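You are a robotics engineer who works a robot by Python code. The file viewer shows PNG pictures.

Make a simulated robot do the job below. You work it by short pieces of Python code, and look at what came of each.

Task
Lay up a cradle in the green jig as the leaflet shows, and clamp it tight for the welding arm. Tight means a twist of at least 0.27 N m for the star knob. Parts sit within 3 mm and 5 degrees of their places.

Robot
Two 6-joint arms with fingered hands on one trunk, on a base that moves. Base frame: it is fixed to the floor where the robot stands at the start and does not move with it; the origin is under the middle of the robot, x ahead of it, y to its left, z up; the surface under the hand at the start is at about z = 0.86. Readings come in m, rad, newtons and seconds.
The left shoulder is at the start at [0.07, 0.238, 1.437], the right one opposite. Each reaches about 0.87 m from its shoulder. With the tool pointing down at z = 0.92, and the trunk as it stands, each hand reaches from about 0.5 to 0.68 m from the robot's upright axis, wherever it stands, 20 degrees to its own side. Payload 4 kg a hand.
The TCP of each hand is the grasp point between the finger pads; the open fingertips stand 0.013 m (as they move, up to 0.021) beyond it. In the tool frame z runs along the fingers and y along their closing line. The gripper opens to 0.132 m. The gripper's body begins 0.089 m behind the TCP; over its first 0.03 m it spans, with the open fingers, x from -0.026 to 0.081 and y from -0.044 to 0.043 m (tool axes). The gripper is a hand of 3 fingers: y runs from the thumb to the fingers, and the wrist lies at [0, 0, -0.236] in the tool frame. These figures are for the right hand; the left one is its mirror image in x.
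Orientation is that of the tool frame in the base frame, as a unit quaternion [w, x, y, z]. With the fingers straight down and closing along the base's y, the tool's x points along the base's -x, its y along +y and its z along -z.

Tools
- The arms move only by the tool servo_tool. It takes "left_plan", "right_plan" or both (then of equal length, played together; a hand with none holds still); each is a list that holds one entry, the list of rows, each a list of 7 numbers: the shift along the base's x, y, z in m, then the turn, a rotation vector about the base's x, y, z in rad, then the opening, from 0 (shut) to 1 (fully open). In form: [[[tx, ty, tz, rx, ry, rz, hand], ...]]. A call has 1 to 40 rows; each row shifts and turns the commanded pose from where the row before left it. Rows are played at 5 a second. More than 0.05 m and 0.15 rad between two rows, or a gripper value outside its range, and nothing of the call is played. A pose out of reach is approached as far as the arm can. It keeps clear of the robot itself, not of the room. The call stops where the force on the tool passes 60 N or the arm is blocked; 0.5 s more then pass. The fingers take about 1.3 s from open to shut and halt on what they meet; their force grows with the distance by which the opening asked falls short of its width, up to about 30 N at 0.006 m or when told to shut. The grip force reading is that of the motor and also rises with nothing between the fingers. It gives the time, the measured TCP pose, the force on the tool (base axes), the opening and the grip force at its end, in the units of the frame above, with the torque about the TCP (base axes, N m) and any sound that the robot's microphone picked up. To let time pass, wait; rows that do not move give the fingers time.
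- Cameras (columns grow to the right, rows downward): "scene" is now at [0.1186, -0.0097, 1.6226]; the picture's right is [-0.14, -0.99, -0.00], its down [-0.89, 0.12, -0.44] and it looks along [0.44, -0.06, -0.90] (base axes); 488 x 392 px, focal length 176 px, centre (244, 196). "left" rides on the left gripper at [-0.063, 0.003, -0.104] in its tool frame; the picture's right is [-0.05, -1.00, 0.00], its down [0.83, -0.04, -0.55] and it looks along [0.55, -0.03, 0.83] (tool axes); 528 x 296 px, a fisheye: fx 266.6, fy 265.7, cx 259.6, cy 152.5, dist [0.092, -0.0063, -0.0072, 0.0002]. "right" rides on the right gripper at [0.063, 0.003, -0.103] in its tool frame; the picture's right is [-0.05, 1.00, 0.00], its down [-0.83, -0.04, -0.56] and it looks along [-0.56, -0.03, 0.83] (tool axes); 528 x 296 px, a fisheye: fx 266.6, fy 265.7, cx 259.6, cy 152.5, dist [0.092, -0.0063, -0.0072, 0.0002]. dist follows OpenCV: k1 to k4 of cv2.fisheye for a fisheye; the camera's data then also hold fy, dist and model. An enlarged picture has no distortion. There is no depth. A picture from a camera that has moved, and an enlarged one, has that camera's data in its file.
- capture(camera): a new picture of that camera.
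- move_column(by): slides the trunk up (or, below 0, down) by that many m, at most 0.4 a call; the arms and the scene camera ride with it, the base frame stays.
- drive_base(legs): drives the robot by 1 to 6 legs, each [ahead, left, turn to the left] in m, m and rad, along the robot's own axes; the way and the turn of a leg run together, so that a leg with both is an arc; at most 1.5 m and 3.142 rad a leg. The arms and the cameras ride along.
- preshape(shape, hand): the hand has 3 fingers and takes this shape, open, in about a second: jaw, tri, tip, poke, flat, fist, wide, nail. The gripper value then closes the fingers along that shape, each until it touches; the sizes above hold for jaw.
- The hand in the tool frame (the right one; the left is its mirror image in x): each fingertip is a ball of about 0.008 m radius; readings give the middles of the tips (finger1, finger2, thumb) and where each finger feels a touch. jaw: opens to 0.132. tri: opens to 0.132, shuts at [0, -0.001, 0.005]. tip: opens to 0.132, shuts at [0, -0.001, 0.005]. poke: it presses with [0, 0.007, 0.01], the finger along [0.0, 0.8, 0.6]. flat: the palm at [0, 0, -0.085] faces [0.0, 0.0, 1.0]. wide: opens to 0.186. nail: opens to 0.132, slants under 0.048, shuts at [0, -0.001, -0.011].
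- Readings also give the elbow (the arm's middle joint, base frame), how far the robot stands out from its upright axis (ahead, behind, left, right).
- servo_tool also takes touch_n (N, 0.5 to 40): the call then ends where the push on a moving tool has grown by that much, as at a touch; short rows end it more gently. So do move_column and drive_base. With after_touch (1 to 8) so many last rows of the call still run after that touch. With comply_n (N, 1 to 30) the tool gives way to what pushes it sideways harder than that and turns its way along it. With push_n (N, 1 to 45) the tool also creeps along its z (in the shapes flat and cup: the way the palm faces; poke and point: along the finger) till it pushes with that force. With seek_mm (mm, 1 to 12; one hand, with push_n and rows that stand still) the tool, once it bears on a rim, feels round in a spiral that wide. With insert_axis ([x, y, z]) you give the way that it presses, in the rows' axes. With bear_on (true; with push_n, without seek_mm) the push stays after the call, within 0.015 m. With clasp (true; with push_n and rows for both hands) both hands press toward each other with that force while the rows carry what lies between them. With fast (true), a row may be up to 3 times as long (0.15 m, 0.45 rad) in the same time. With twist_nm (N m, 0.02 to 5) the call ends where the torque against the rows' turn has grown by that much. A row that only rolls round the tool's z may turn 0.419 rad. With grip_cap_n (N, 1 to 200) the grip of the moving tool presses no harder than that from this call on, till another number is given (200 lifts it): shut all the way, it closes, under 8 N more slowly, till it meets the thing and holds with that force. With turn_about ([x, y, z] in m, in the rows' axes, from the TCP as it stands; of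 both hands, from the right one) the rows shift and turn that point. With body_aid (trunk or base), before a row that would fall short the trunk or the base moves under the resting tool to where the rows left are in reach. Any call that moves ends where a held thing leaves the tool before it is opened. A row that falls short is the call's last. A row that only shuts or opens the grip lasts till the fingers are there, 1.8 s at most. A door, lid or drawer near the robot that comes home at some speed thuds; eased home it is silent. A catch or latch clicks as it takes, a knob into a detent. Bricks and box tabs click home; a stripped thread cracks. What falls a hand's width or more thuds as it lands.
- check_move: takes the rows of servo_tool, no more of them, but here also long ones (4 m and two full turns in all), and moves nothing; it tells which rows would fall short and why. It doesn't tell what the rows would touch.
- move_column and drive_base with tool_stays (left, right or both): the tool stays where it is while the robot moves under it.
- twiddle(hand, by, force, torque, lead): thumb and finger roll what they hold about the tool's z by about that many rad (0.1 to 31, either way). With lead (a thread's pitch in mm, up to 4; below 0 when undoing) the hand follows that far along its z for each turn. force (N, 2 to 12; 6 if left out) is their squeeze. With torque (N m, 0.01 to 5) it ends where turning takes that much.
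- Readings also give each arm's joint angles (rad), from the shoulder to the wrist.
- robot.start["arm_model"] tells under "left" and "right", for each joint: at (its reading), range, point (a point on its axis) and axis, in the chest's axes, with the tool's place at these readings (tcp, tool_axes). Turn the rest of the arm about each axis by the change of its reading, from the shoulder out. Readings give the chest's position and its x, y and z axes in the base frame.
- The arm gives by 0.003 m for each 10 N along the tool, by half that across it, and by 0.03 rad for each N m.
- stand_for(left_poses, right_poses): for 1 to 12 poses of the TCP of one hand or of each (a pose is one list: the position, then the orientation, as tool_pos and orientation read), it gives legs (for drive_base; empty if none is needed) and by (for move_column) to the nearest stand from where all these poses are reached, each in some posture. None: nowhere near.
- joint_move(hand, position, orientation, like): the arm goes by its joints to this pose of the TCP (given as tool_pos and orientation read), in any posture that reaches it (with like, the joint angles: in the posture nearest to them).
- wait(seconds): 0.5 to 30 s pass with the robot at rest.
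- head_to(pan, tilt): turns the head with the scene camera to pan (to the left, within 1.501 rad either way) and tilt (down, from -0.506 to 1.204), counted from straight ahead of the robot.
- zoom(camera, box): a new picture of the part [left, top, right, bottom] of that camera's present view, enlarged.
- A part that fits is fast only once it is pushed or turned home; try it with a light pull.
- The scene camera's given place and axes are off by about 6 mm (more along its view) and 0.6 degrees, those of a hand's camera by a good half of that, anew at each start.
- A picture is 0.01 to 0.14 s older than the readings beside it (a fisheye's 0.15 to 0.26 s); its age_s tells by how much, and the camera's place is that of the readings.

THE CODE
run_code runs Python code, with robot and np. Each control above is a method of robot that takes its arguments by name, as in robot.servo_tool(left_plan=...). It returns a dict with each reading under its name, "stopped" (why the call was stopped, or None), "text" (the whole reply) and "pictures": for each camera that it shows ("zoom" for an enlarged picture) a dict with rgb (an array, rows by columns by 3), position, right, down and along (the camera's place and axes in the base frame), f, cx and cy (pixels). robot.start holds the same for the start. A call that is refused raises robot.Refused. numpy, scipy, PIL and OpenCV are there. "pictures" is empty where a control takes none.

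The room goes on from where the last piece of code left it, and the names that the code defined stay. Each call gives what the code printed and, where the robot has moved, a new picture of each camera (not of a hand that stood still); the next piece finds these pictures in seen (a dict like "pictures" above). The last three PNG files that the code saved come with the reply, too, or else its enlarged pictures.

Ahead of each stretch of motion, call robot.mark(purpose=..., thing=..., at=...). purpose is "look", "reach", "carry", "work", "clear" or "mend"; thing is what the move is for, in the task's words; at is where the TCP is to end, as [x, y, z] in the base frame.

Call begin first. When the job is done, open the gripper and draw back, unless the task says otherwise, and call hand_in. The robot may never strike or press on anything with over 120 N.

Request:
begin()

```text
The code runs in /workdir/runs/start0.
t: 0.0
left_tool_pos: [0.6169, 0.0715, 1.1367]
left_orientation: [-0.001, 0.0, 1.0, 0.0]
left_force: [-0.2, -0.3, 0.0]
left_ft_torque: [-0.04, 0.01, 0.03]
left_finger_gap: 0.1317
left_grip_force: 0.0
left_shape: jaw
left_fingertips: [[-0.0122, 0.0741, 0.0058], [0.0119, 0.0738, 0.0049], [-0.0001, -0.0755, 0.0036]]
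left_joint angles: [0.88, -0.349, 0.0, 1.108, -0.243, -2.005, 1.74]
left_elbow: [0.3209, 0.1256, 1.2671]
right_tool_pos: [0.4144, -0.2436, 0.9868]
right_orientation: [-0.001, 0.0, 1.0, -0.001]
right_force: [0.4, 0.2, 0.1]
right_ft_torque: [0.03, -0.03, 0.04]
right_finger_gap: 0.1319
right_grip_force: 0.0
right_shape: jaw
right_fingertips: [[0.0123, 0.0743, 0.0046], [-0.012, 0.0739, 0.0054], [-0.001, -0.0736, 0.0039]]
right_joint angles: [0.038, 0.028, 0.0, 1.97, 0.031, -2.005, -1.559]
right_elbow: [0.1108, -0.2471, 1.1185]
trunk travel left (down, up): [-0.882, 0.057]
robot x, y, heading: [-0.0006, 0.0017, 0.001]
stands out: [0.705, 0.235, 0.307, 0.33]
chest position: [0.0043, -0.0006, 1.4351]
chest axes: [[1.0, 0.0, -0.0027], [0.0, 1.0, 0.0005], [0.0027, -0.0005, 1.0]]
head pan, tilt: [-0.136, 1.112]
at 0 s; pictures: scene, right, left
```

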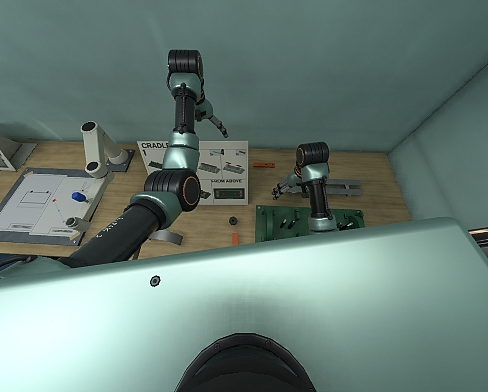

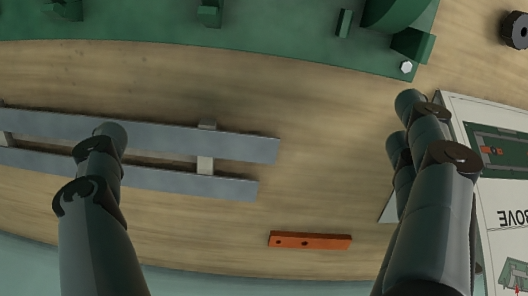

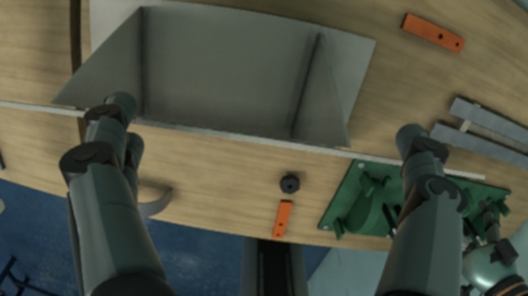

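```python
from PIL import Image
import json
print(robot.start.keys())
for k,v in robot.start['pictures'].items():
    print(k,{a:b for a,b in v.items() if a!='rgb'})
print(robot.start['arm_model'])
def Z(cam,box,name):
    r=robot.zoom(camera=cam,box=box)
    p=r['pictures']['zoom']
    Image.fromarray(p['rgb']).save(name+'.png')
    print(name,p['rgb'].shape,{a:b for a,b in p.items() if a!='rgb'})
    return p
z1=Z('scene',[132,132,256,216],'z1')
z2=Z('scene',[240,150,380,250],'z2')
z3=Z('scene',[140,190,260,260],'z3')
```

```text
dict_keys(['stopped', 'text', 't', 'left_tool_pos', 'left_orientation', 'left_force', 'left_ft_torque', 'left_finger_gap', 'left_grip_force', 'left_shape', 'left_fingertips', 'left_joint angles', 'left_elbow', 'right_tool_pos', 'right_orientation', 'right_force', 'right_ft_torque', 'right_finger_gap', 'right_grip_force', 'right_shape', 'right_fingertips', 'right_joint angles', 'right_elbow', 'trunk travel left (down, up)', 'robot x, y, heading', 'stands out', 'chest position', 'chest axes', 'head pan, tilt', 'pictures', 'arm_model'])
scene {'position': array([ 0.1186, -0.0097,  1.6226]), 'right': array([-1.365e-01, -9.906e-01, -2.000e-04]), 'down': array([-0.8896,  0.1227, -0.4399]), 'along': array([ 0.4358, -0.0599, -0.898 ]), 'f': 176.5, 'cx': 244.0, 'cy': 196.0, 'age_s': 0.033}
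right {'position': array([ 0.3514, -0.2408,  1.0901]), 'right': array([0.0539, 0.9985, 0.0016]), 'down': array([ 0.8311, -0.0458,  0.5542]), 'along': array([ 0.5535, -0.0285, -0.8324]), 'f': 266.6, 'cx': 259.6, 'cy': 152.5, 'fy': 265.7, 'dist': array([ 0.092 , -0.0063, -0.0072,  0.0002]), 'model': 'fisheye', 'age_s': 0.197}
left {'position': array([0.6797, 0.0715, 1.2398]), 'right': array([ 0.0534, -0.9985, -0.0016]), 'down': array([-0.8299, -0.0453,  0.5561]), 'along': array([-0.5554, -0.0283, -0.8311]), 'f': 266.6, 'cx': 259.6, 'cy': 152.5, 'fy': 265.7, 'dist': array([ 0.092 , -0.0063, -0.0072,  0.0002]), 'model': 'fisheye', 'age_s': 0.201}
{'left': {'at': [0.87947, -0.34924, 0.0, 1.10881, -0.24347, -2.00573, 1.73992], 'range': [[-1.15192, 2.96706], [-0.40143, 2.56563], [0.0, 0.0], [0.03491, 2.51327], [-2.86234, 2.86234], [-2.00713, 2.00713], [-3.00197, 3.00197]], 'point': [[0.0662, 0.1686, 0.0005], [0.0662, 0.2384, 0.0005], [0.1359, 0.2055, -0.0569], [0.3177, 0.1287, -0.1677], [0.4188, 0.1041, -0.1511], [0.6101, 0.0715, -0.0599], [0.6104, 0.0714, -0.1149]], 'axis': [[0.0, -1.0, 0.0005], [0.6355, 0.0004, 0.7721], [0.0, 0.0, 0.0], [-0.2642, -0.9395, 0.218], [-0.8922, 0.1523, -0.4252], [-0.1681, -0.9858, -0.0002], [-0.0042, 0.0005, 1.0]], 'slides': [False, False, False, False, False, False, False], 'tcp': [0.6111, 0.0713, -0.2963], 'tool_axes': [[-1.0, -0.0001, -0.0042], [-0.0001, 1.0, -0.0005], [0.0042, -0.0005, -1.0]]}, 'right': {'at': [0.0377, 0.02862, 0.0, 1.96995, 0.03142, -2.00573, -1.55858], 'range': [[-1.15192, 2.96706], [-0.40143, 2.56563], [0.0, 0.0], [0.03491, 2.51327], [-2.86234, 2.86234], [-2.00713, 2.00713], [-3.00197, 3.00197]], 'point': [[0.0662, -0.1671, 0.0007], [0.0662, -0.2369, 0.0007], [0.07, -0.2397, -0.0953], [0.109, -0.2462, -0.3182], [0.2131, -0.2459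, -0.3023], [0.4072, -0.2435, -0.2111], [0.4074, -0.2435, -0.2661]], 'axis': [[0.0, -1.0, 0.0005], [-0.9992, 0.0, -0.0404], [0.0, 0.0, 0.0], [-0.0012, -0.9996, 0.0291], [0.9049, 0.0114, 0.4254], [0.0122, -0.9999, 0.0007], [0.0044, -0.0006, -1.0]], 'slides': [False, False, False, False, False, False, False], 'tcp': [0.4082, -0.2436, -0.4474], 'tool_axes': [[-1.0, 0.0, -0.0044], [0.0, 1.0, -0.0006], [0.0044, -0.0006, -1.0]]}}
z1 (392, 488, 3) {'position': array([ 0.1186, -0.0097,  1.6226]), 'right': array([-1.365e-01, -9.906e-01, -2.000e-04]), 'down': array([-0.8896,  0.1227, -0.4399]), 'along': array([ 0.4358, -0.0599, -0.898 ]), 'f': 694.4, 'cx': 440.8, 'cy': 282.6, 'age_s': 0.033}
z2 (392, 488, 3) {'position': array([ 0.1186, -0.0097,  1.6226]), 'right': array([-1.365e-01, -9.906e-01, -2.000e-04]), 'down': array([-0.8896,  0.1227, -0.4399]), 'along': array([ 0.4358, -0.0599, -0.898 ]), 'f': 615.1, 'cx': 13.9, 'cy': 182.1, 'age_s': 0.033}
z3 (392, 488, 3) {'position': array([ 0.1186, -0.0097,  1.6226]), 'right': array([-1.365e-01, -9.906e-01, -2.000e-04]), 'down': array([-0.8896,  0.1227, -0.4399]), 'along': array([ 0.4358, -0.0599, -0.898 ]), 'f': 717.6, 'cx': 422.9, 'cy': 78.1, 'age_s': 0.033}
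at 0 s; pictures: z1.png, z2.png, z3.png
```

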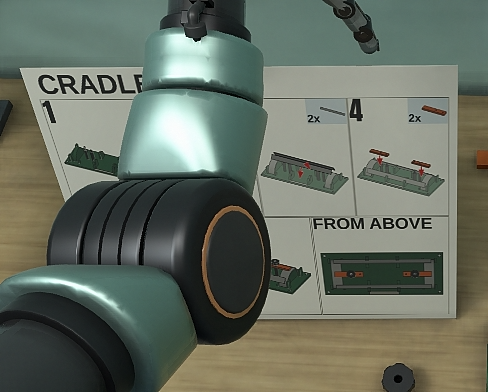

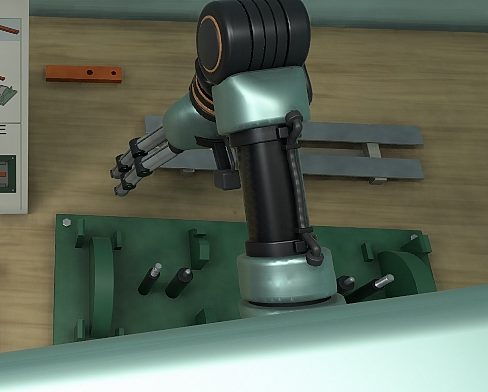

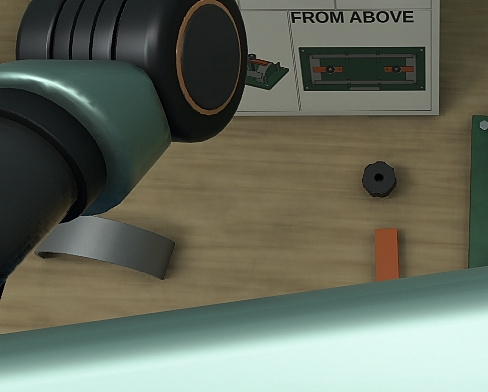

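```python
z1=Z('scene',[194,144,252,184],'z1')
z2=Z('scene',[194,174,252,214],'z2')
z3=Z('scene',[0,110,150,260],'z3')
```

```text
z1 (392, 488, 3) {'position': array([ 0.1186, -0.0097,  1.6226]), 'right': array([-1.365e-01, -9.906e-01, -2.000e-04]), 'down': array([-0.8896,  0.1227, -0.4399]), 'along': array([ 0.4358, -0.0599, -0.898 ]), 'f': 1484.6, 'cx': 420.7, 'cy': 465.2, 'age_s': 0.033}
z2 (392, 488, 3) {'position': array([ 0.1186, -0.0097,  1.6226]), 'right': array([-1.365e-01, -9.906e-01, -2.000e-04]), 'down': array([-0.8896,  0.1227, -0.4399]), 'along': array([ 0.4358, -0.0599, -0.898 ]), 'f': 1484.6, 'cx': 420.7, 'cy': 212.8, 'age_s': 0.033}
z3 (392, 488, 3) {'position': array([ 0.1186, -0.0097,  1.6226]), 'right': array([-1.365e-01, -9.906e-01, -2.000e-04]), 'down': array([-0.8896,  0.1227, -0.4399]), 'along': array([ 0.4358, -0.0599, -0.898 ]), 'f': 461.1, 'cx': 637.7, 'cy': 224.7, 'age_s': 0.033}
at 0 s; pictures: z1.png, z2.png, z3.png
```

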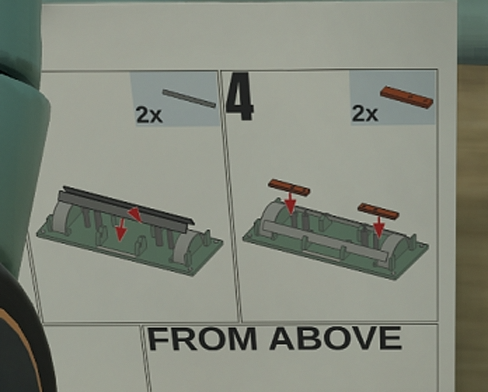

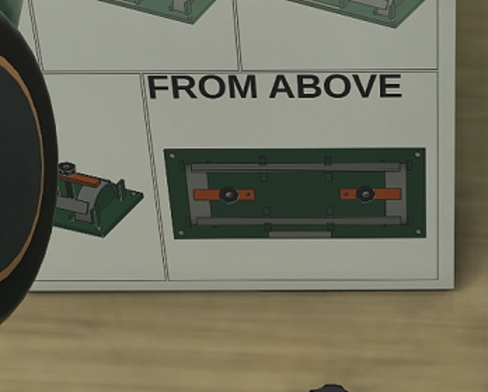

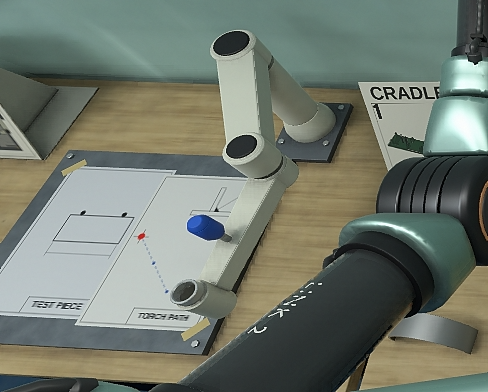

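```python
z1=Z('left',[230,130,528,296],'z1')
z2=Z('right',[264,0,528,148],'z2')
z3=Z('right',[380,90,528,296],'z3')
```

```text
z1 (528, 528, 3) {'position': array([0.6797, 0.0715, 1.2398]), 'right': array([ 0.0534, -0.9985, -0.0016]), 'down': array([-0.8299, -0.0453,  0.5561]), 'along': array([-0.5554, -0.0283, -0.8311]), 'f': 316.6, 'cx': 37.8, 'cy': 150.6, 'age_s': 0.201}
z2 (528, 528, 3) {'position': array([ 0.3514, -0.2408,  1.0901]), 'right': array([0.0539, 0.9985, 0.0016]), 'down': array([ 0.8311, -0.0458,  0.5542]), 'along': array([ 0.5535, -0.0285, -0.8324]), 'f': 338.7, 'cx': -5.8, 'cy': 418.8, 'age_s': 0.197}
z3 (528, 528, 3) {'position': array([ 0.3514, -0.2408,  1.0901]), 'right': array([0.0539, 0.9985, 0.0016]), 'down': array([ 0.8311, -0.0458,  0.5542]), 'along': array([ 0.5535, -0.0285, -0.8324]), 'f': 456.5, 'cx': -198.6, 'cy': 148.9, 'age_s': 0.197}
at 0 s; pictures: z1.png, z2.png, z3.png
```

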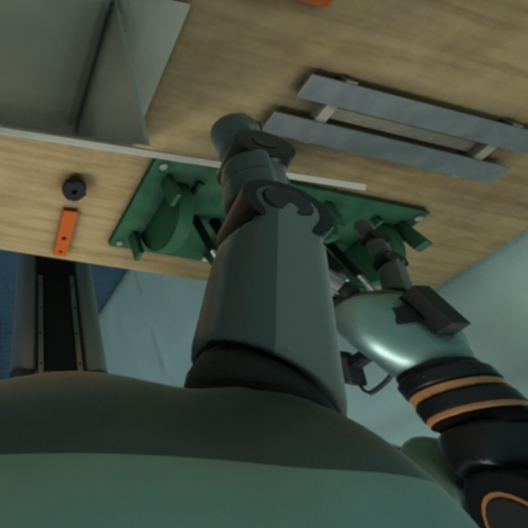

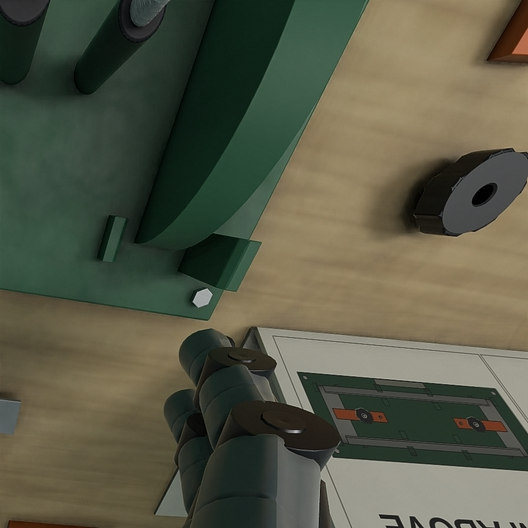

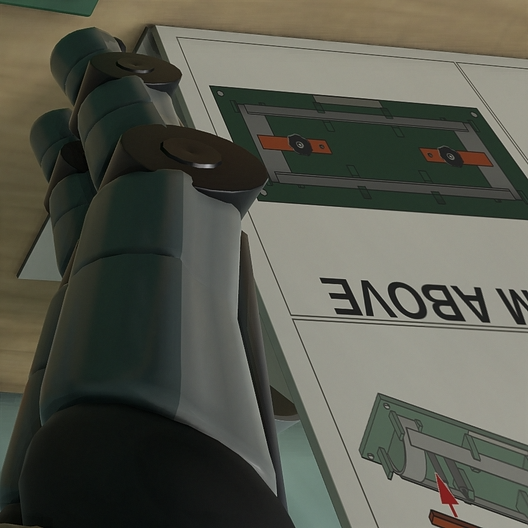

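```python
import cv2
from scipy.spatial.transform import Rotation as R
def ray(p,u,v):
    if p.get('model')=='fisheye':
        K=np.array([[p['f'],0,p['cx']],[0,p['fy'],p['cy']],[0,0,1.]])
        xy=cv2.fisheye.undistortPoints(np.array([[[u,v]]],float),K,np.array(p['dist'],float))[0,0]
        x,y=xy
    else:
        x=(u-p['cx'])/p['f'];y=(v-p['cy'])/p.get('fy',p['f'])
    d=np.array(p['right'])*x+np.array(p['down'])*y+np.array(p['along'])
    return np.array(p['position'],float),d/np.linalg.norm(d)
def onz(p,u,v,z=0.86):
    o,d=ray(p,u,v);return o+d*(z-o[2])/d[2]
def tri(*obs):
    A=np.zeros((3,3));b=np.zeros(3);rs=[]
    for p,u,v in obs:
        o,d=ray(p,u,v);M=np.eye(3)-np.outer(d,d);A+=M;b+=M@o;rs.append((o,M))
    X=np.linalg.solve(A,b)
    return X,[float(np.linalg.norm(M@(X-o))) for o,M in rs]
def proj(p,X):
    X=np.atleast_2d(X)-np.array(p['position'])
    c=np.stack([X@p['right'],X@p['down'],X@p['along']],1)
    if p.get('model')=='fisheye':
        r=np.hypot(c[:,0],c[:,1]);th=np.arctan2(r,c[:,2]);k=p['dist']
        td=th*(1+k[0]*th**2+k[1]*th**4+k[2]*th**6+k[3]*th**8)
        return np.stack([p['cx']+p['f']*td*c[:,0]/r,p['cy']+p['fy']*td*c[:,1]/r],1)
    return np.stack([p['cx']+p['f']*c[:,0]/c[:,2],p['cy']+p['f']*c[:,1]/c[:,2]],1)
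np.set_printoptions(precision=4,suppress=True,linewidth=150)
S0=robot.start['pictures']
s,l,r=S0['scene'],S0['left'],S0['right']
print('leaflet top right',tri((s,248,141),(l,485,178)))
print('knob',tri((s,233.3,220.5),(l,290,184),(r,524,31)))
print('strap A hole',tri((s,265.8,165),(l,440,36),(r,304,243)))
for n,(u,v) in dict(leafbr=(248,205),jigfl=(256.5,205.5),jigfr=(361,210),hoop=(166,236),strapB=(235,233),barL=(281,177),barR=(361,181),wall=(300,150),weld=(122,160)).items():
    print(n,onz(s,u,v))
print('table front', onz(l,250,235),onz(l,100,200))
for n,(u,v) in dict(jigfl=(354,160),jignl=(319,228),strapB0=(287,201),strapB1=(278,237)).items():
    print(n,onz(l,u,v))
```

```text
leaflet top right (array([ 0.5876, -0.0904,  1.1217]), [0.001723494046685716, 0.0017234940466856659])
knob (array([0.3679, 0.0041, 0.8808]), [0.0013342999109229505, 0.006413720462281242, 0.006114151730287091])
strap A hole (array([ 0.6523, -0.1975,  0.8655]), [0.0026168841869555486, 0.002324892816834767, 0.0018050715905977895])
leafbr [ 0.4395 -0.0727  0.86  ]
jigfl [ 0.4316 -0.1118  0.86  ]
jigfr [ 0.3432 -0.5874  0.86  ]
hoop [0.3437 0.3004 0.86  ]
strapB [0.316  0.0029 0.86  ]
barL [ 0.5695 -0.2614  0.86  ]
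barR [ 0.4915 -0.6538  0.86  ]
wall [ 0.7264 -0.4051  0.86  ]
weld [0.7901 0.5563 0.86  ]
table front [0.2029 0.0681 0.86  ] [0.2814 0.4009 0.86  ]
jigfl [ 0.4189 -0.1122  0.86  ]
jignl [ 0.2326 -0.0827  0.86  ]
strapB0 [ 0.3133 -0.0017  0.86  ]
strapB1 [0.1989 0.005  0.86  ]
at 0 s; pictures: none, as the robot has not moved
```

```python
from scipy.optimize import least_squares
AM=robot.start['arm_model']
def fk(hand,q,full=False):
    m=AM[hand];Rm=np.eye(3);t=np.zeros(3);pts=[]
    for i in range(7):
        p=np.array(m['point'][i]);a=np.array(m['axis'][i])
        pts.append(Rm@p+t)
        if np.linalg.norm(a)<0.5: continue
        Ri=R.from_rotvec(a/np.linalg.norm(a)*(q[i]-m['at'][i])).as_matrix()
        t=Rm@(p-Ri@p)+t;Rm=Rm@Ri
    P=Rm@np.array(m['tcp'])+t;T=Rm@np.array(m['tool_axes']).T
    return (P,T,pts) if full else (P,T)
IDX=[0,1,3,4,5,6]
def ik(hand,P,T,q0=None):
    m=AM[hand];rg=np.array(m['range'])[IDX]
    q0=np.array(m['at'] if q0 is None else q0,float)
    def f(x):
        q=q0.copy();q[IDX]=x;p,t=fk(hand,q)
        return np.r_[p-P,0.3*R.from_matrix(t@T.T).as_rotvec()]
    x0=np.clip(q0[IDX],rg[:,0]+1e-3,rg[:,1]-1e-3)
    s=least_squares(f,x0,bounds=(rg[:,0],rg[:,1]),max_nfev=60)
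    q=q0.copy();q[IDX]=s.x
    return q,np.linalg.norm(s.fun)
DOWN=np.diag([-1.,1,-1])
def Rz(a): return R.from_euler('z',a).as_matrix()
import time
t0=time.time()
for cz in (1.435,1.49):
  for z in (0.88,1.0):
    print('chest',cz,'z',z)
    for y in (0.15,0.0,-0.15,-0.3,-0.45,-0.6):
        row=''
        for x in np.arange(0.2,0.72,0.04):
            q,e=ik('right',np.array([x,y,z-cz]),DOWN)
            row+='#' if e<1e-3 else '.'
        print(y,row)
print(time.time()-t0)
```

```text
chest 1.435 z 0.88
0.15 .............
0.0 .........#...
-0.15 ...########..
-0.3 ###########..
-0.45 ##########...
-0.6 ########.....
chest 1.435 z 1.0
0.15 .............
0.0 .............
-0.15 .....#######.
-0.3 .###########.
-0.45 ....#######..
-0.6 ....#####....
chest 1.49 z 0.88
0.15 .............
0.0 ........#....
-0.15 ##########...
-0.3 ##########...
-0.45 #########....
-0.6 ######.......
chest 1.49 z 1.0
0.15 .............
0.0 ..........#..
-0.15 ....########.
-0.3 ############.
-0.45 ..#########..
-0.6 ...######....
17.60061526298523
at 0 s; pictures: none, as the robot has not moved
```

```python
def show(r,keys=None):
    for k in r:
        if k in('text','pictures','chest axes','stands out'):continue
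        if keys is None or any(x in k for x in keys): print(k,r[k])
robot.mark(purpose="look",thing="leaflet and parts on the bench",at=[0.30,0.30,1.12])
r=robot.move_column(by=0.045); show(r,['stopped','tool_pos','travel'])
r=robot.drive_base(legs=[[-0.2,0,0]]); show(r,['stopped','tool_pos','heading'])
rows=[[-0.12/8,0.24/8,-0.05/8,0,0,0,1.0]]*8
c=robot.check_move(left_plan=[rows]); print(c['text'])
```

```text
stopped None
left_tool_pos [0.6177, 0.0703, 1.1815]
right_tool_pos [0.4136, -0.2455, 1.0303]
trunk travel left (down, up) [-0.928, 0.012]
stopped None
left_tool_pos [0.4167, 0.0692, 1.1828]
right_tool_pos [0.2137, -0.2441, 1.0318]
robot x, y, heading [-0.199, 0.0012, -0.003]
left hand would fall short: row 1, 2, 3, 4, 5, 6, 7, 8 (row 1: joint 5 at its end (1 is at the shoulder); short by 0.029 m and 0.0 rad; no clear posture reaches the last pose from here; it does with the base 0.071 m ahead and -0.071 to the left; it does with the tool turned by [0.0, -0.262, 0.0] rad about the base axes; with body_aid the robot looks for a place from which the rows are in reach)
left fingertips at the last pose, as now bent (base frame): [[0.309, 0.385, 1.128], [0.285, 0.385, 1.128], [0.297, 0.236, 1.129]]
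at 3 s; pictures: scene, right, left
```

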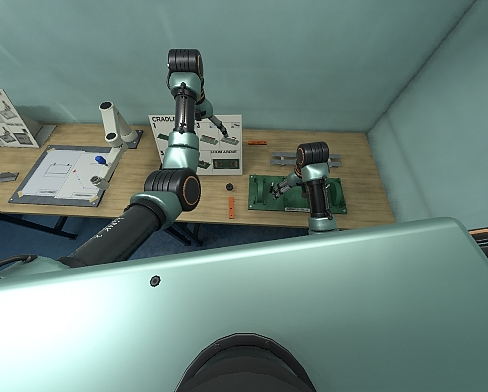

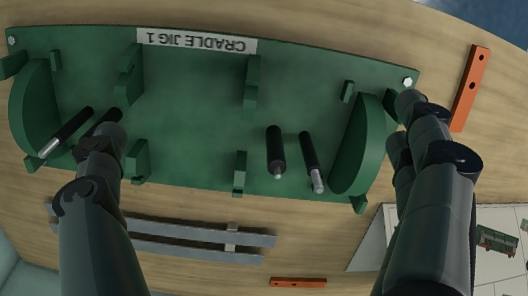

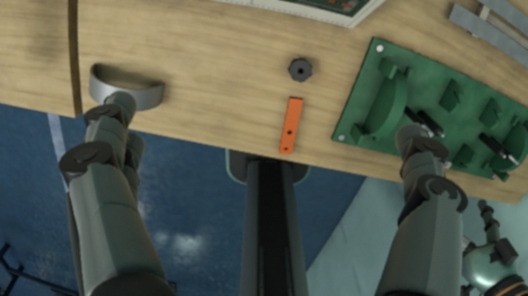

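```python
S1={k:v for k,v in seen.items()}
a1=Z('scene',[240,130,400,230],'z1')
a2=Z('scene',[146,110,246,180],'z2')
a3=Z('scene',[0,80,150,230],'z3')
```

```text
z1 (392, 488, 3) {'position': array([-0.0825, -0.0098,  1.6664]), 'right': array([-0.1365, -0.9906, -0.0005]), 'down': array([-0.8887,  0.1227, -0.4417]), 'along': array([ 0.4376, -0.0598, -0.8972]), 'f': 538.2, 'cx': 12.2, 'cy': 244.8, 'age_s': 0.041}
z2 (392, 488, 3) {'position': array([-0.0825, -0.0098,  1.6664]), 'right': array([-0.1365, -0.9906, -0.0005]), 'down': array([-0.8887,  0.1227, -0.4417]), 'along': array([ 0.4376, -0.0598, -0.8972]), 'f': 861.1, 'cx': 478.2, 'cy': 444.9, 'age_s': 0.041}
z3 (392, 488, 3) {'position': array([-0.0825, -0.0098,  1.6664]), 'right': array([-0.1365, -0.9906, -0.0005]), 'down': array([-0.8887,  0.1227, -0.4417]), 'along': array([ 0.4376, -0.0598, -0.8972]), 'f': 461.1, 'cx': 637.7, 'cy': 303.1, 'age_s': 0.041}
at 3 s; pictures: z1.png, z2.png, z3.png
```

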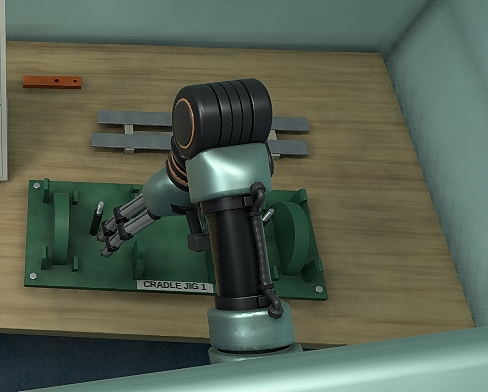

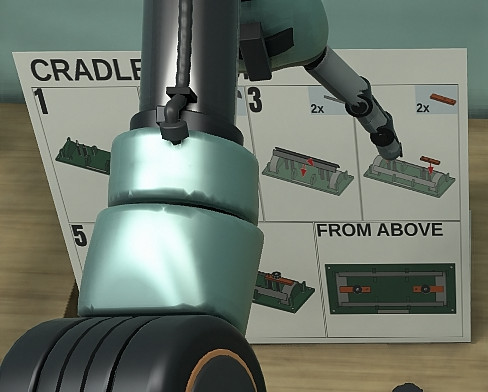

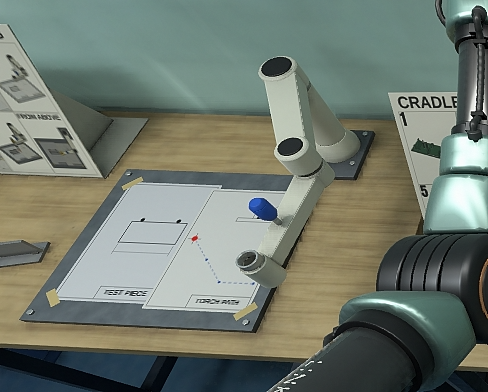

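```python
b1=Z('right',[230,50,430,230],'z1')
b2=Z('right',[0,20,200,200],'z2')
b3=Z('left',[320,20,528,200],'z3')
```

```text
z1 (528, 528, 3) {'position': array([ 0.1517, -0.2404,  1.1339]), 'right': array([0.0511, 0.9986, 0.002 ]), 'down': array([ 0.8302, -0.0436,  0.5557]), 'along': array([ 0.555 , -0.0268, -0.8314]), 'f': 615.2, 'cx': 70.8, 'cy': 299.4, 'age_s': 0.205}
z2 (528, 528, 3) {'position': array([ 0.1517, -0.2404,  1.1339]), 'right': array([0.0511, 0.9986, 0.002 ]), 'down': array([ 0.8302, -0.0436,  0.5557]), 'along': array([ 0.555 , -0.0268, -0.8314]), 'f': 440.5, 'cx': 628.1, 'cy': 371.8, 'age_s': 0.205}
z3 (528, 528, 3) {'position': array([0.4802, 0.071 , 1.2864]), 'right': array([ 0.0513, -0.9987, -0.0009]), 'down': array([-0.8289, -0.0431,  0.5578]), 'along': array([-0.5571, -0.0279, -0.83  ]), 'f': 410.4, 'cx': -94.9, 'cy': 367.5, 'age_s': 0.209}
at 3 s; pictures: z1.png, z2.png, z3.png
```

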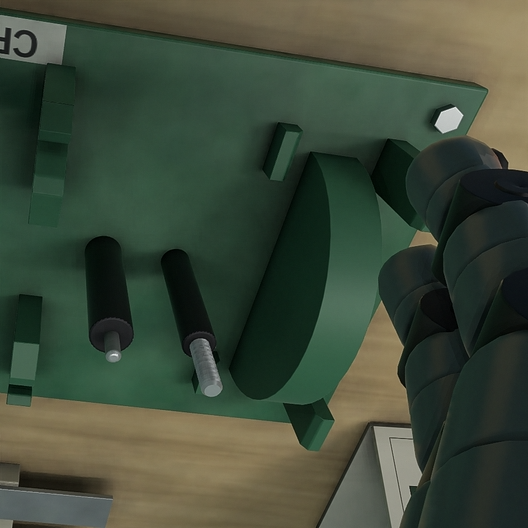

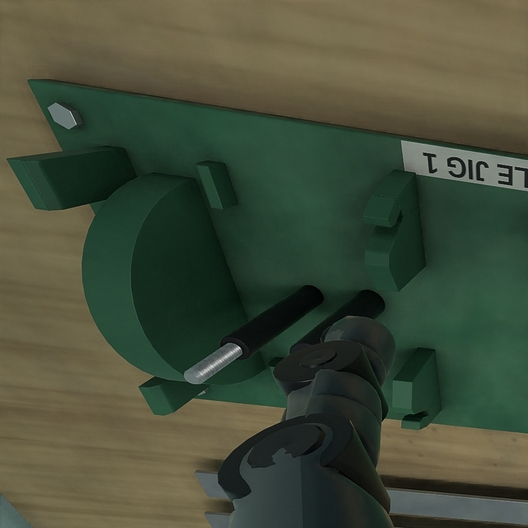

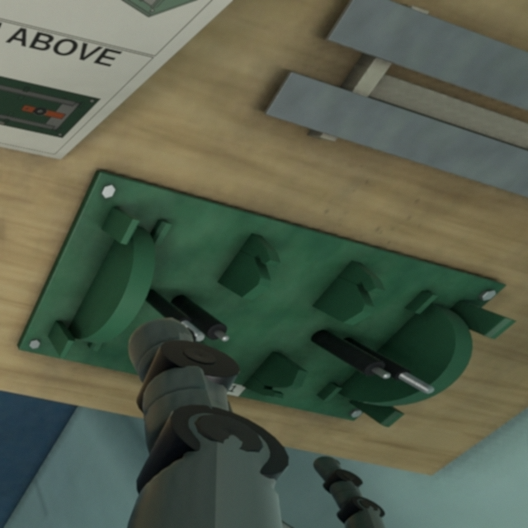

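```python
c1=Z('left',[70,40,190,140],'z1')
c2=Z('left',[250,45,350,165],'z2')
l1=S1['left']
print(onz(l1,92,95),onz(l1,163,100),onz(l1,300,70,0.88),onz(l1,296,98),onz(l1,286,153))
for tgt in ([0.33,0.33,1.05],[0.36,0.33,1.08],[0.30,0.33,1.03]):
    d=np.array(tgt)-np.array(r['left_tool_pos'])
    print(robot.check_move(left_plan=[[list(d/8)+[0,0,0,1.0]]*8])['text'])
```

```text
z1 (528, 528, 3) {'position': array([0.4802, 0.071 , 1.2864]), 'right': array([ 0.0513, -0.9987, -0.0009]), 'down': array([-0.8289, -0.0431,  0.5578]), 'along': array([-0.5571, -0.0279, -0.83  ]), 'f': 887.8, 'cx': 763.8, 'cy': 512.5, 'age_s': 0.209}
z2 (528, 528, 3) {'position': array([0.4802, 0.071 , 1.2864]), 'right': array([ 0.0513, -0.9987, -0.0009]), 'down': array([-0.8289, -0.0431,  0.5578]), 'along': array([-0.5571, -0.0279, -0.83  ]), 'f': 1093.3, 'cx': 85.5, 'cy': 474.6, 'age_s': 0.209}
[0.3071 0.375  0.86  ] [0.2971 0.2328 0.86  ] [0.3657 0.0025 0.88  ] [0.3101 0.0001 0.86  ] [0.1955 0.0056 0.86  ]
left hand would fall short: row 1, 2, 3, 5 (row 1: joint 5 at its end (1 is at the shoulder); short by 0.019 m and 0.0 rad; another posture of the arm reaches the last pose; with body_aid the robot looks for a place from which the rows are in reach)
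left fingertips at the last pose, as now bent (base frame): [[0.343, 0.405, 1.045], [0.319, 0.405, 1.045], [0.331, 0.256, 1.046]]
left hand would fall short: row 1, 2, 3, 4 (row 1: joint 5 at its end (1 is at the shoulder); short by 0.02 m and 0.0 rad; another posture of the arm reaches the last pose; with body_aid the robot looks for a place from which the rows are in reach)
left fingertips at the last pose, as now bent (base frame): [[0.373, 0.405, 1.075], [0.349, 0.405, 1.075], [0.361, 0.256, 1.076]]
left hand would fall short: row 1, 2, 3, 4 (row 1: joint 5 at its end (1 is at the shoulder); short by 0.021 m and 0.0 rad; another posture of the arm reaches the last pose; with body_aid the robot looks for a place from which the rows are in reach)
left fingertips at the last pose, as now bent (base frame): [[0.313, 0.405, 1.025], [0.289, 0.405, 1.025], [0.301, 0.256, 1.026]]
at 3 s; pictures: scene, z1.png, z2.png
```

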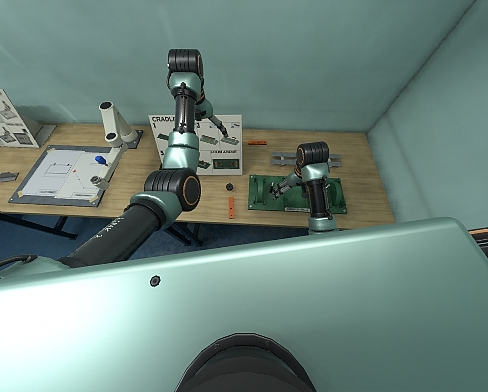

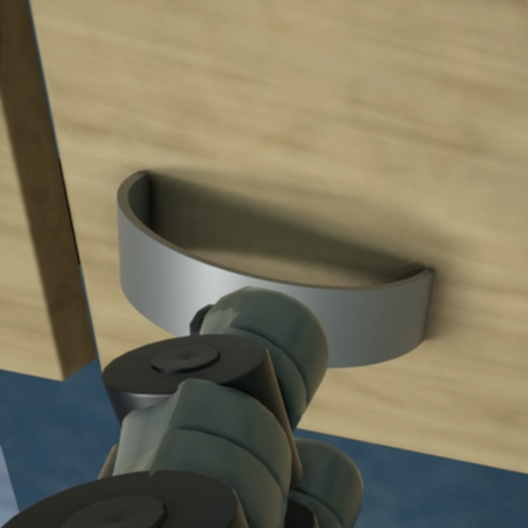

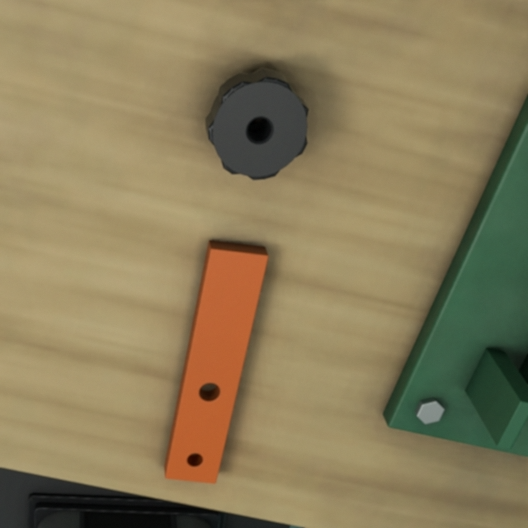

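```python
state={}
def upd(r):
    for k in r:
        if k not in('pictures','text'): state[k]=r[k]
    return r
upd(r)
def pos(h): return np.array(state[h+'_tool_pos'])
def rot(h):
    w,x,y,z=state[h+'_orientation'];return R.from_quat([x,y,z,w]).as_matrix()
def quat(T):
    x,y,z,w=R.from_matrix(T).as_quat();return [w,x,y,z]
P0=pos('left')
def bez(ps,n):
    ps=[np.array(p,float) for p in ps];out=[]
    for t in np.linspace(0,1,n+1):
        q=ps
        while len(q)>1:q=[a*(1-t)+b*t for a,b in zip(q[:-1],q[1:])]
        out.append(q[0])
    return np.array(out)
pts=bez([P0,[0.41,0.13,1.07],[0.32,0.34,1.05]],9)
rows=[list(d)+[0,0,0,1.0] for d in np.diff(pts,axis=0)]
c=robot.check_move(left_plan=[rows]);print(c['text'],c.keys())
```

```text
every row is in reach
left fingertips at the last pose, as now bent (base frame): [[0.333, 0.415, 1.045], [0.309, 0.415, 1.045], [0.321, 0.266, 1.046]] dict_keys(['stopped', 'text', 'every row is in reach', 'left fingertips at the last pose, as now bent (base frame)', 'pictures'])
at 3 s; pictures: scene
```

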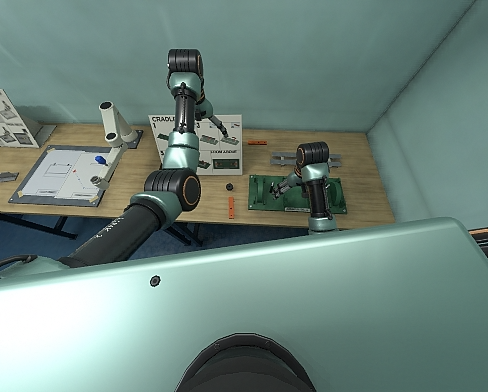

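```python
yaw=-np.radians(94)
pts=bez([P0,[0.41,0.13,1.07],[0.305,0.32,1.03]],12)
rows=[list(d)+[0,0,yaw/12,1.0-0.5*(i+1)/12] for i,d in enumerate(np.diff(pts,axis=0))]
c=robot.check_move(left_plan=[rows]);print(c['text'])
if 'every row' in c['text']:
    robot.mark(purpose="reach",thing="hoop (arch) of the cradle",at=[0.305,0.32,1.03])
    r=upd(robot.servo_tool(left_plan=[rows]));show(r,['stopped','left'])
    a1=Z('scene',[146,110,246,180],'z1')
    a2=Z('scene',[148,114,200,152],'z2')
    a3=Z('scene',[156,144,216,180],'z3')
```

```text
every row is in reach
left fingertips at the last pose, as now bent (base frame): [[0.379, 0.304, 1.025], [0.38, 0.328, 1.025], [0.231, 0.327, 1.026]]
stopped None
left_tool_pos [0.3045, 0.3219, 1.0293]
left_orientation [0.002, 0.73, 0.684, 0.002]
left_force [-0.6, -0.2, 0.6]
left_ft_torque [0.02, 0.0, 0.0]
left_finger_gap 0.0653
left_grip_force 0.0
left_shape jaw
left_fingertips [[-0.0118, 0.0404, 0.0052], [0.0117, 0.042, 0.0047], [0.0, -0.0419, 0.0038]]
left_joint angles [0.3, 0.25, 0.0, 1.602, 0.251, -1.894, -0.056]
left_elbow [-0.0106, 0.3179, 1.195]
left joints allow a turn about the tool's z of [2.793, -2.967]
trunk travel left (down, up) [-0.926, 0.014]
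z1 (392, 488, 3) {'position': array([-0.0803, -0.008 ,  1.6663]), 'right': array([-0.1364, -0.9907,  0.0007]), 'down': array([-0.8893,  0.1221, -0.4407]), 'along': array([ 0.4365, -0.0607, -0.8977]), 'f': 861.1, 'cx': 478.2, 'cy': 444.9, 'age_s': 0.018}
z2 (392, 488, 3) {'position': array([-0.0803, -0.008 ,  1.6663]), 'right': array([-0.1364, -0.9907,  0.0007]), 'down': array([-0.8893,  0.1221, -0.4407]), 'along': array([ 0.4365, -0.0607, -0.8977]), 'f': 1655.9, 'cx': 900.9, 'cy': 787.2, 'age_s': 0.018}
z3 (392, 488, 3) {'position': array([-0.0803, -0.008 ,  1.6663]), 'right': array([-0.1364, -0.9907,  0.0007]), 'down': array([-0.8893,  0.1221, -0.4407]), 'along': array([ 0.4365, -0.0607, -0.8977]), 'f': 1435.1, 'cx': 715.7, 'cy': 472.5, 'age_s': 0.018}
at 7 s; pictures: scene, left, z1.png, z2.png, z3.png
```

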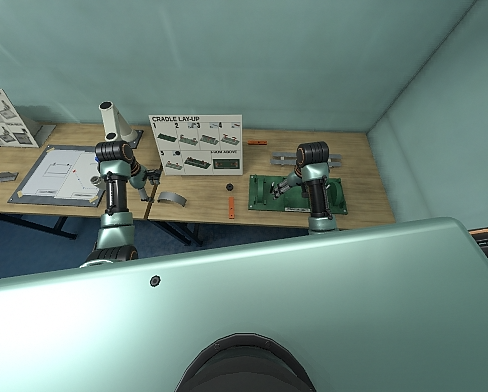

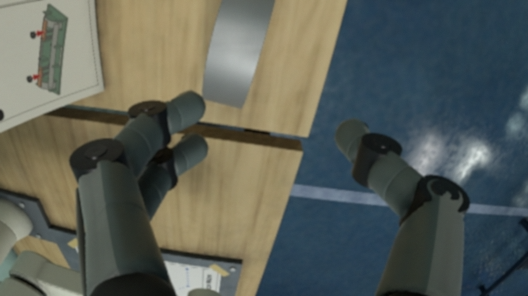

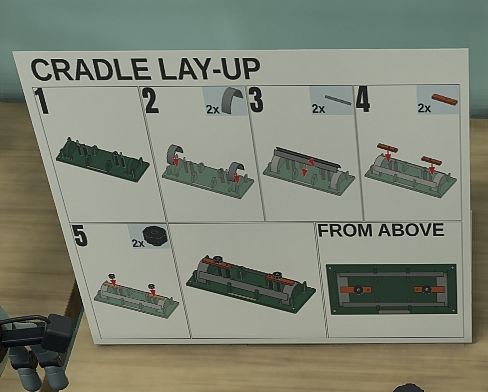

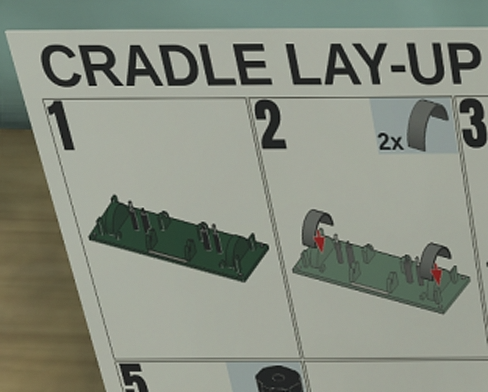

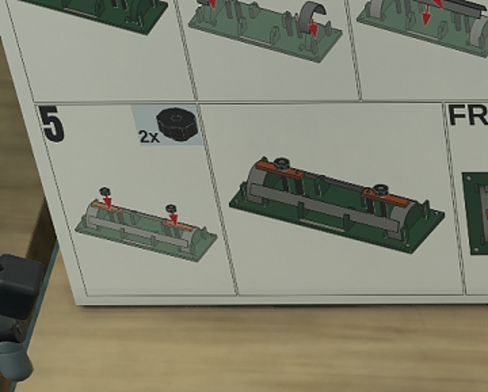

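```python
S2=dict(seen)
a1=Z('scene',[140,160,260,235],'z1')
a2=Z('scene',[300,120,420,235],'z2')
a3=Z('scene',[0,110,100,220],'z3')
```

```text
z1 (392, 488, 3) {'position': array([-0.0803, -0.008 ,  1.6663]), 'right': array([-0.1364, -0.9907,  0.0007]), 'down': array([-0.8893,  0.1221, -0.4407]), 'along': array([ 0.4365, -0.0607, -0.8977]), 'f': 717.6, 'cx': 422.9, 'cy': 189.9, 'age_s': 0.018}
z2 (392, 488, 3) {'position': array([-0.0803, -0.008 ,  1.6663]), 'right': array([-0.1364, -0.9907,  0.0007]), 'down': array([-0.8893,  0.1221, -0.4407]), 'along': array([ 0.4365, -0.0607, -0.8977]), 'f': 601.5, 'cx': -151.4, 'cy': 259.1, 'age_s': 0.018}
z3 (392, 488, 3) {'position': array([-0.0803, -0.008 ,  1.6663]), 'right': array([-0.1364, -0.9907,  0.0007]), 'down': array([-0.8893,  0.1221, -0.4407]), 'along': array([ 0.4365, -0.0607, -0.8977]), 'f': 628.8, 'cx': 869.5, 'cy': 306.5, 'age_s': 0.018}
at 7 s; pictures: z1.png, z2.png, z3.png
```

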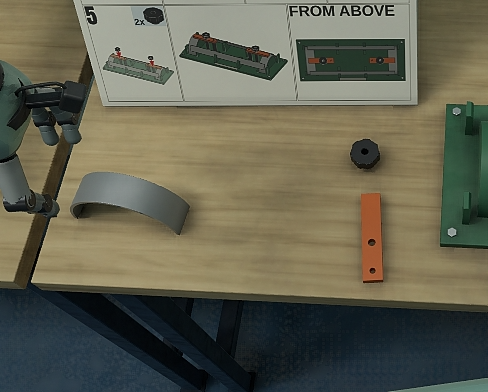

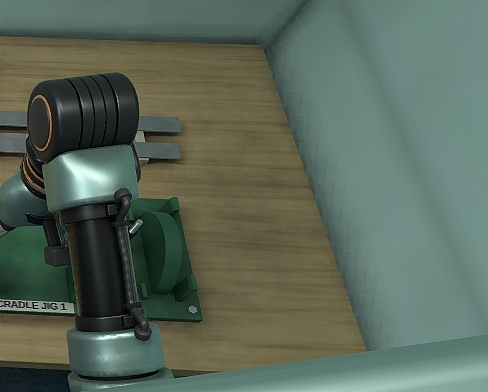

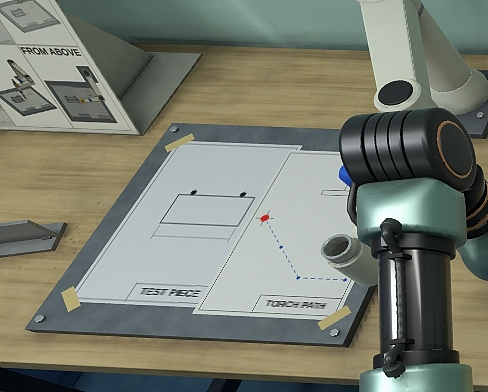

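```python
robot.mark(purpose="look",thing="second hoop and second star knob",at=list(pos('left')))
r=upd(robot.head_to(pan=1.0,tilt=0.65));print(r['text'][-300:])
```

```text
3, 1.1641]
trunk travel left (down, up): [-0.926, 0.014]
robot x, y, heading: [-0.1988, 0.0012, -0.003]
stands out: [0.573, 0.235, 0.374, 0.329]
chest position: [-0.1944, 0.0001, 1.4806]
chest axes: [[1.0, 0.0001, -0.0022], [-0.0001, 1.0, -0.0003], [0.0022, 0.0003, 1.0]]
head pan, tilt: [1.0, 0.648]
at 9 s; pictures: scene
```

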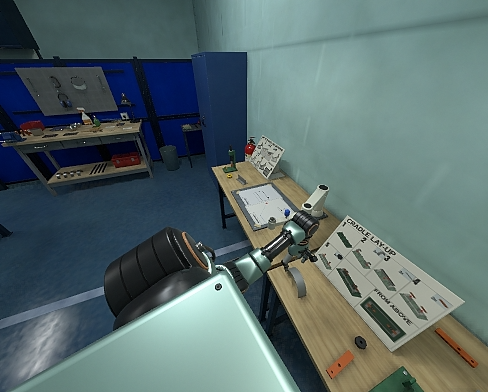

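```python
S3=dict(seen)
a1=Z('scene',[205,130,305,210],'z1')
a2=Z('scene',[0,90,160,200],'z2')
a3=Z('scene',[260,180,400,300],'z3')
```

```text
z1 (392, 488, 3) {'position': array([-0.0947,  0.0776,  1.7032]), 'right': array([ 0.8419, -0.5396, -0.0017]), 'down': array([-0.3276, -0.5087, -0.7962]), 'along': array([ 0.4288,  0.6709, -0.605 ]), 'f': 861.1, 'cx': 190.3, 'cy': 322.9, 'age_s': 0.047}
z2 (392, 488, 3) {'position': array([-0.0947,  0.0776,  1.7032]), 'right': array([ 0.8419, -0.5396, -0.0017]), 'down': array([-0.3276, -0.5087, -0.7962]), 'along': array([ 0.4288,  0.6709, -0.605 ]), 'f': 538.2, 'cx': 744.2, 'cy': 351.5, 'age_s': 0.047}
z3 (392, 488, 3) {'position': array([-0.0947,  0.0776,  1.7032]), 'right': array([ 0.8419, -0.5396, -0.0017]), 'down': array([-0.3276, -0.5087, -0.7962]), 'along': array([ 0.4288,  0.6709, -0.605 ]), 'f': 576.4, 'cx': -36.9, 'cy': 52.3, 'age_s': 0.047}
at 9 s; pictures: z1.png, z2.png, z3.png
```

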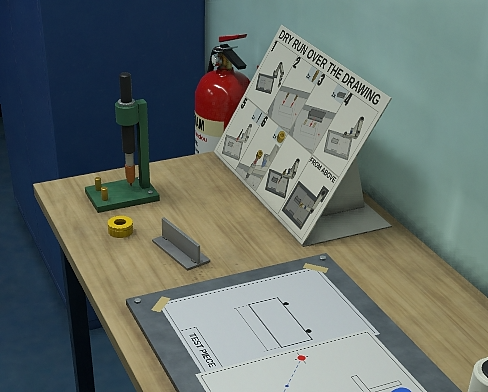

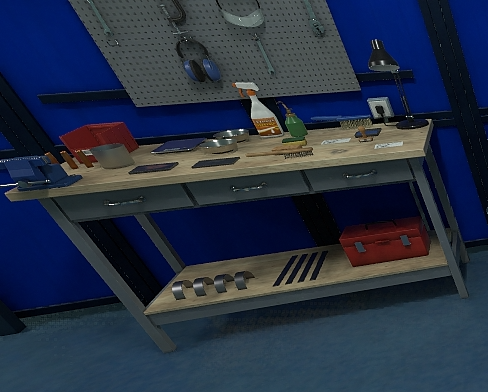

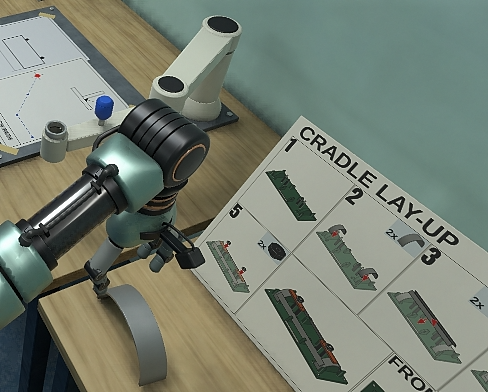

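```python
r=upd(robot.head_to(pan=-1.3,tilt=0.7))
S4={'scene':robot.capture(camera='scene')['pictures']['scene']}
print(onz(S0['left'],264,0),onz(S0['left'],100,0),onz(S0['left'],400,0))
print(onz(S1['scene'],137,125),onz(S1['scene'],300,131),onz(S1['scene'],367,133))
```

```text
[0.6681 0.0657 0.86  ] [0.6743 0.2985 0.86  ] [ 0.6923 -0.1228  0.86  ]
[0.9018 0.5411 0.86  ] [ 0.7095 -0.47    0.86  ] [ 0.6365 -0.8751  0.86  ]
at 11 s; pictures: scene
```

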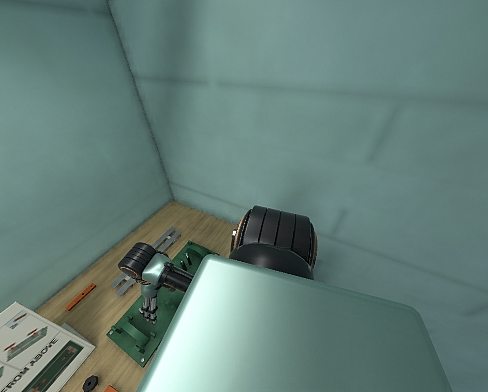

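```python
def up(p,name,box=None,k=2):
    im=Image.fromarray(p['rgb'])
    if box: im=im.crop(box)
    im.resize((im.width*k,im.height*k),Image.BICUBIC).save(name+'.png')
up(S0['left'],'u1');up(S0['right'],'u2')
a=Z('scene',[0,260,160,392],'u3')
```

```text
u3 (392, 488, 3) {'position': array([-0.1201, -0.0856,  1.6986]), 'right': array([-0.9632, -0.2687,  0.0021]), 'down': array([-0.1748,  0.6204, -0.7645]), 'along': array([ 0.2041, -0.7368, -0.6446]), 'f': 524.0, 'cx': 724.6, 'cy': -190.1, 'age_s': 0.047}
at 11 s; pictures: u1.png, u2.png, u3.png
```

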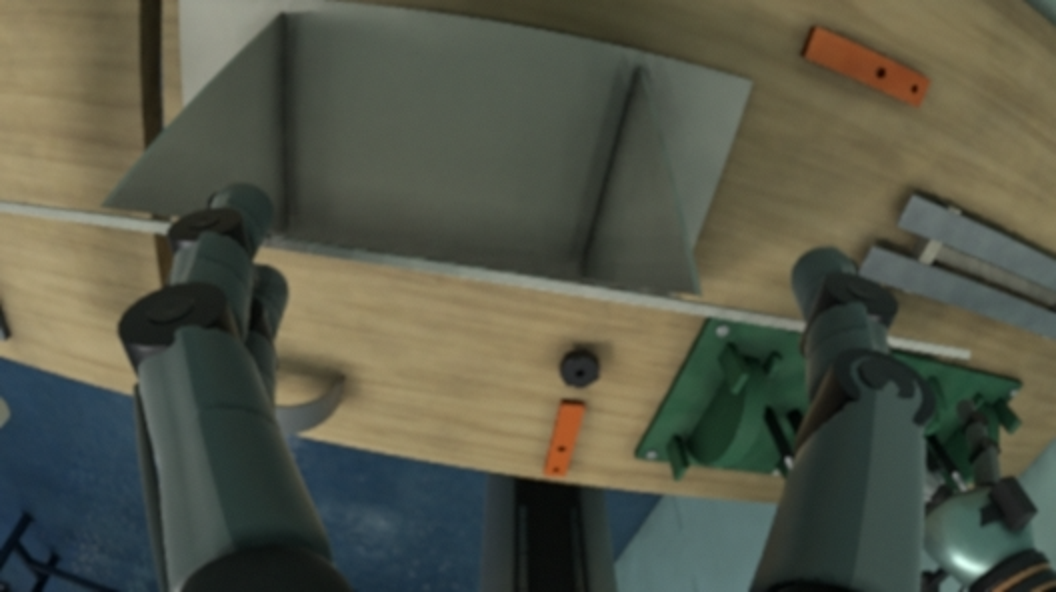

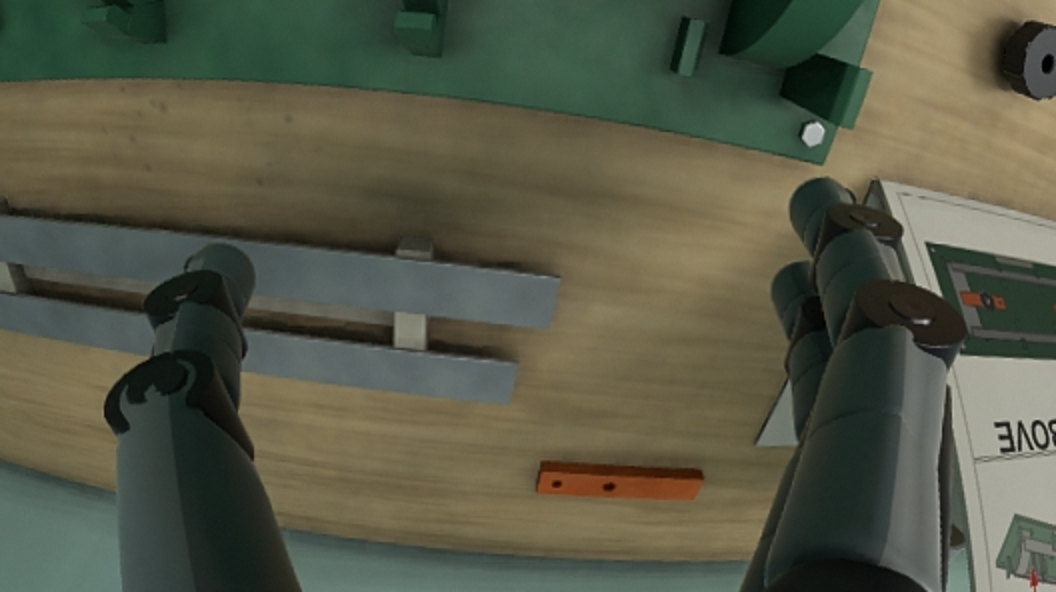

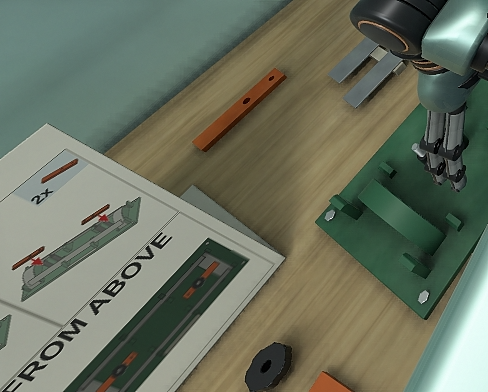

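```python
print(onz(S0['right'],479,269),onz(S0['right'],479,269,0.88), onz(S0['right'],380,222))
up(S0['right'],'u1',(440,230,528,296),8)
up(S1['right'],'u2',(320,200,440,296),6)
a=Z('left',[0,60,160,296],'u3')
```

```text
[0.8315 0.2056 0.86  ] [0.7898 0.1668 0.88  ] [ 0.6279 -0.0904  0.86  ]
u3 (528, 528, 3) {'position': array([0.3024, 0.2582, 1.1332]), 'right': array([-0.9999,  0.0119, -0.0043]), 'down': array([0.0075, 0.8315, 0.5555]), 'along': array([ 0.0102,  0.5554, -0.8315]), 'f': 409.5, 'cx': 640.6, 'cy': 197.7, 'age_s': 0.215}
at 11 s; pictures: u1.png, u2.png, u3.png
```

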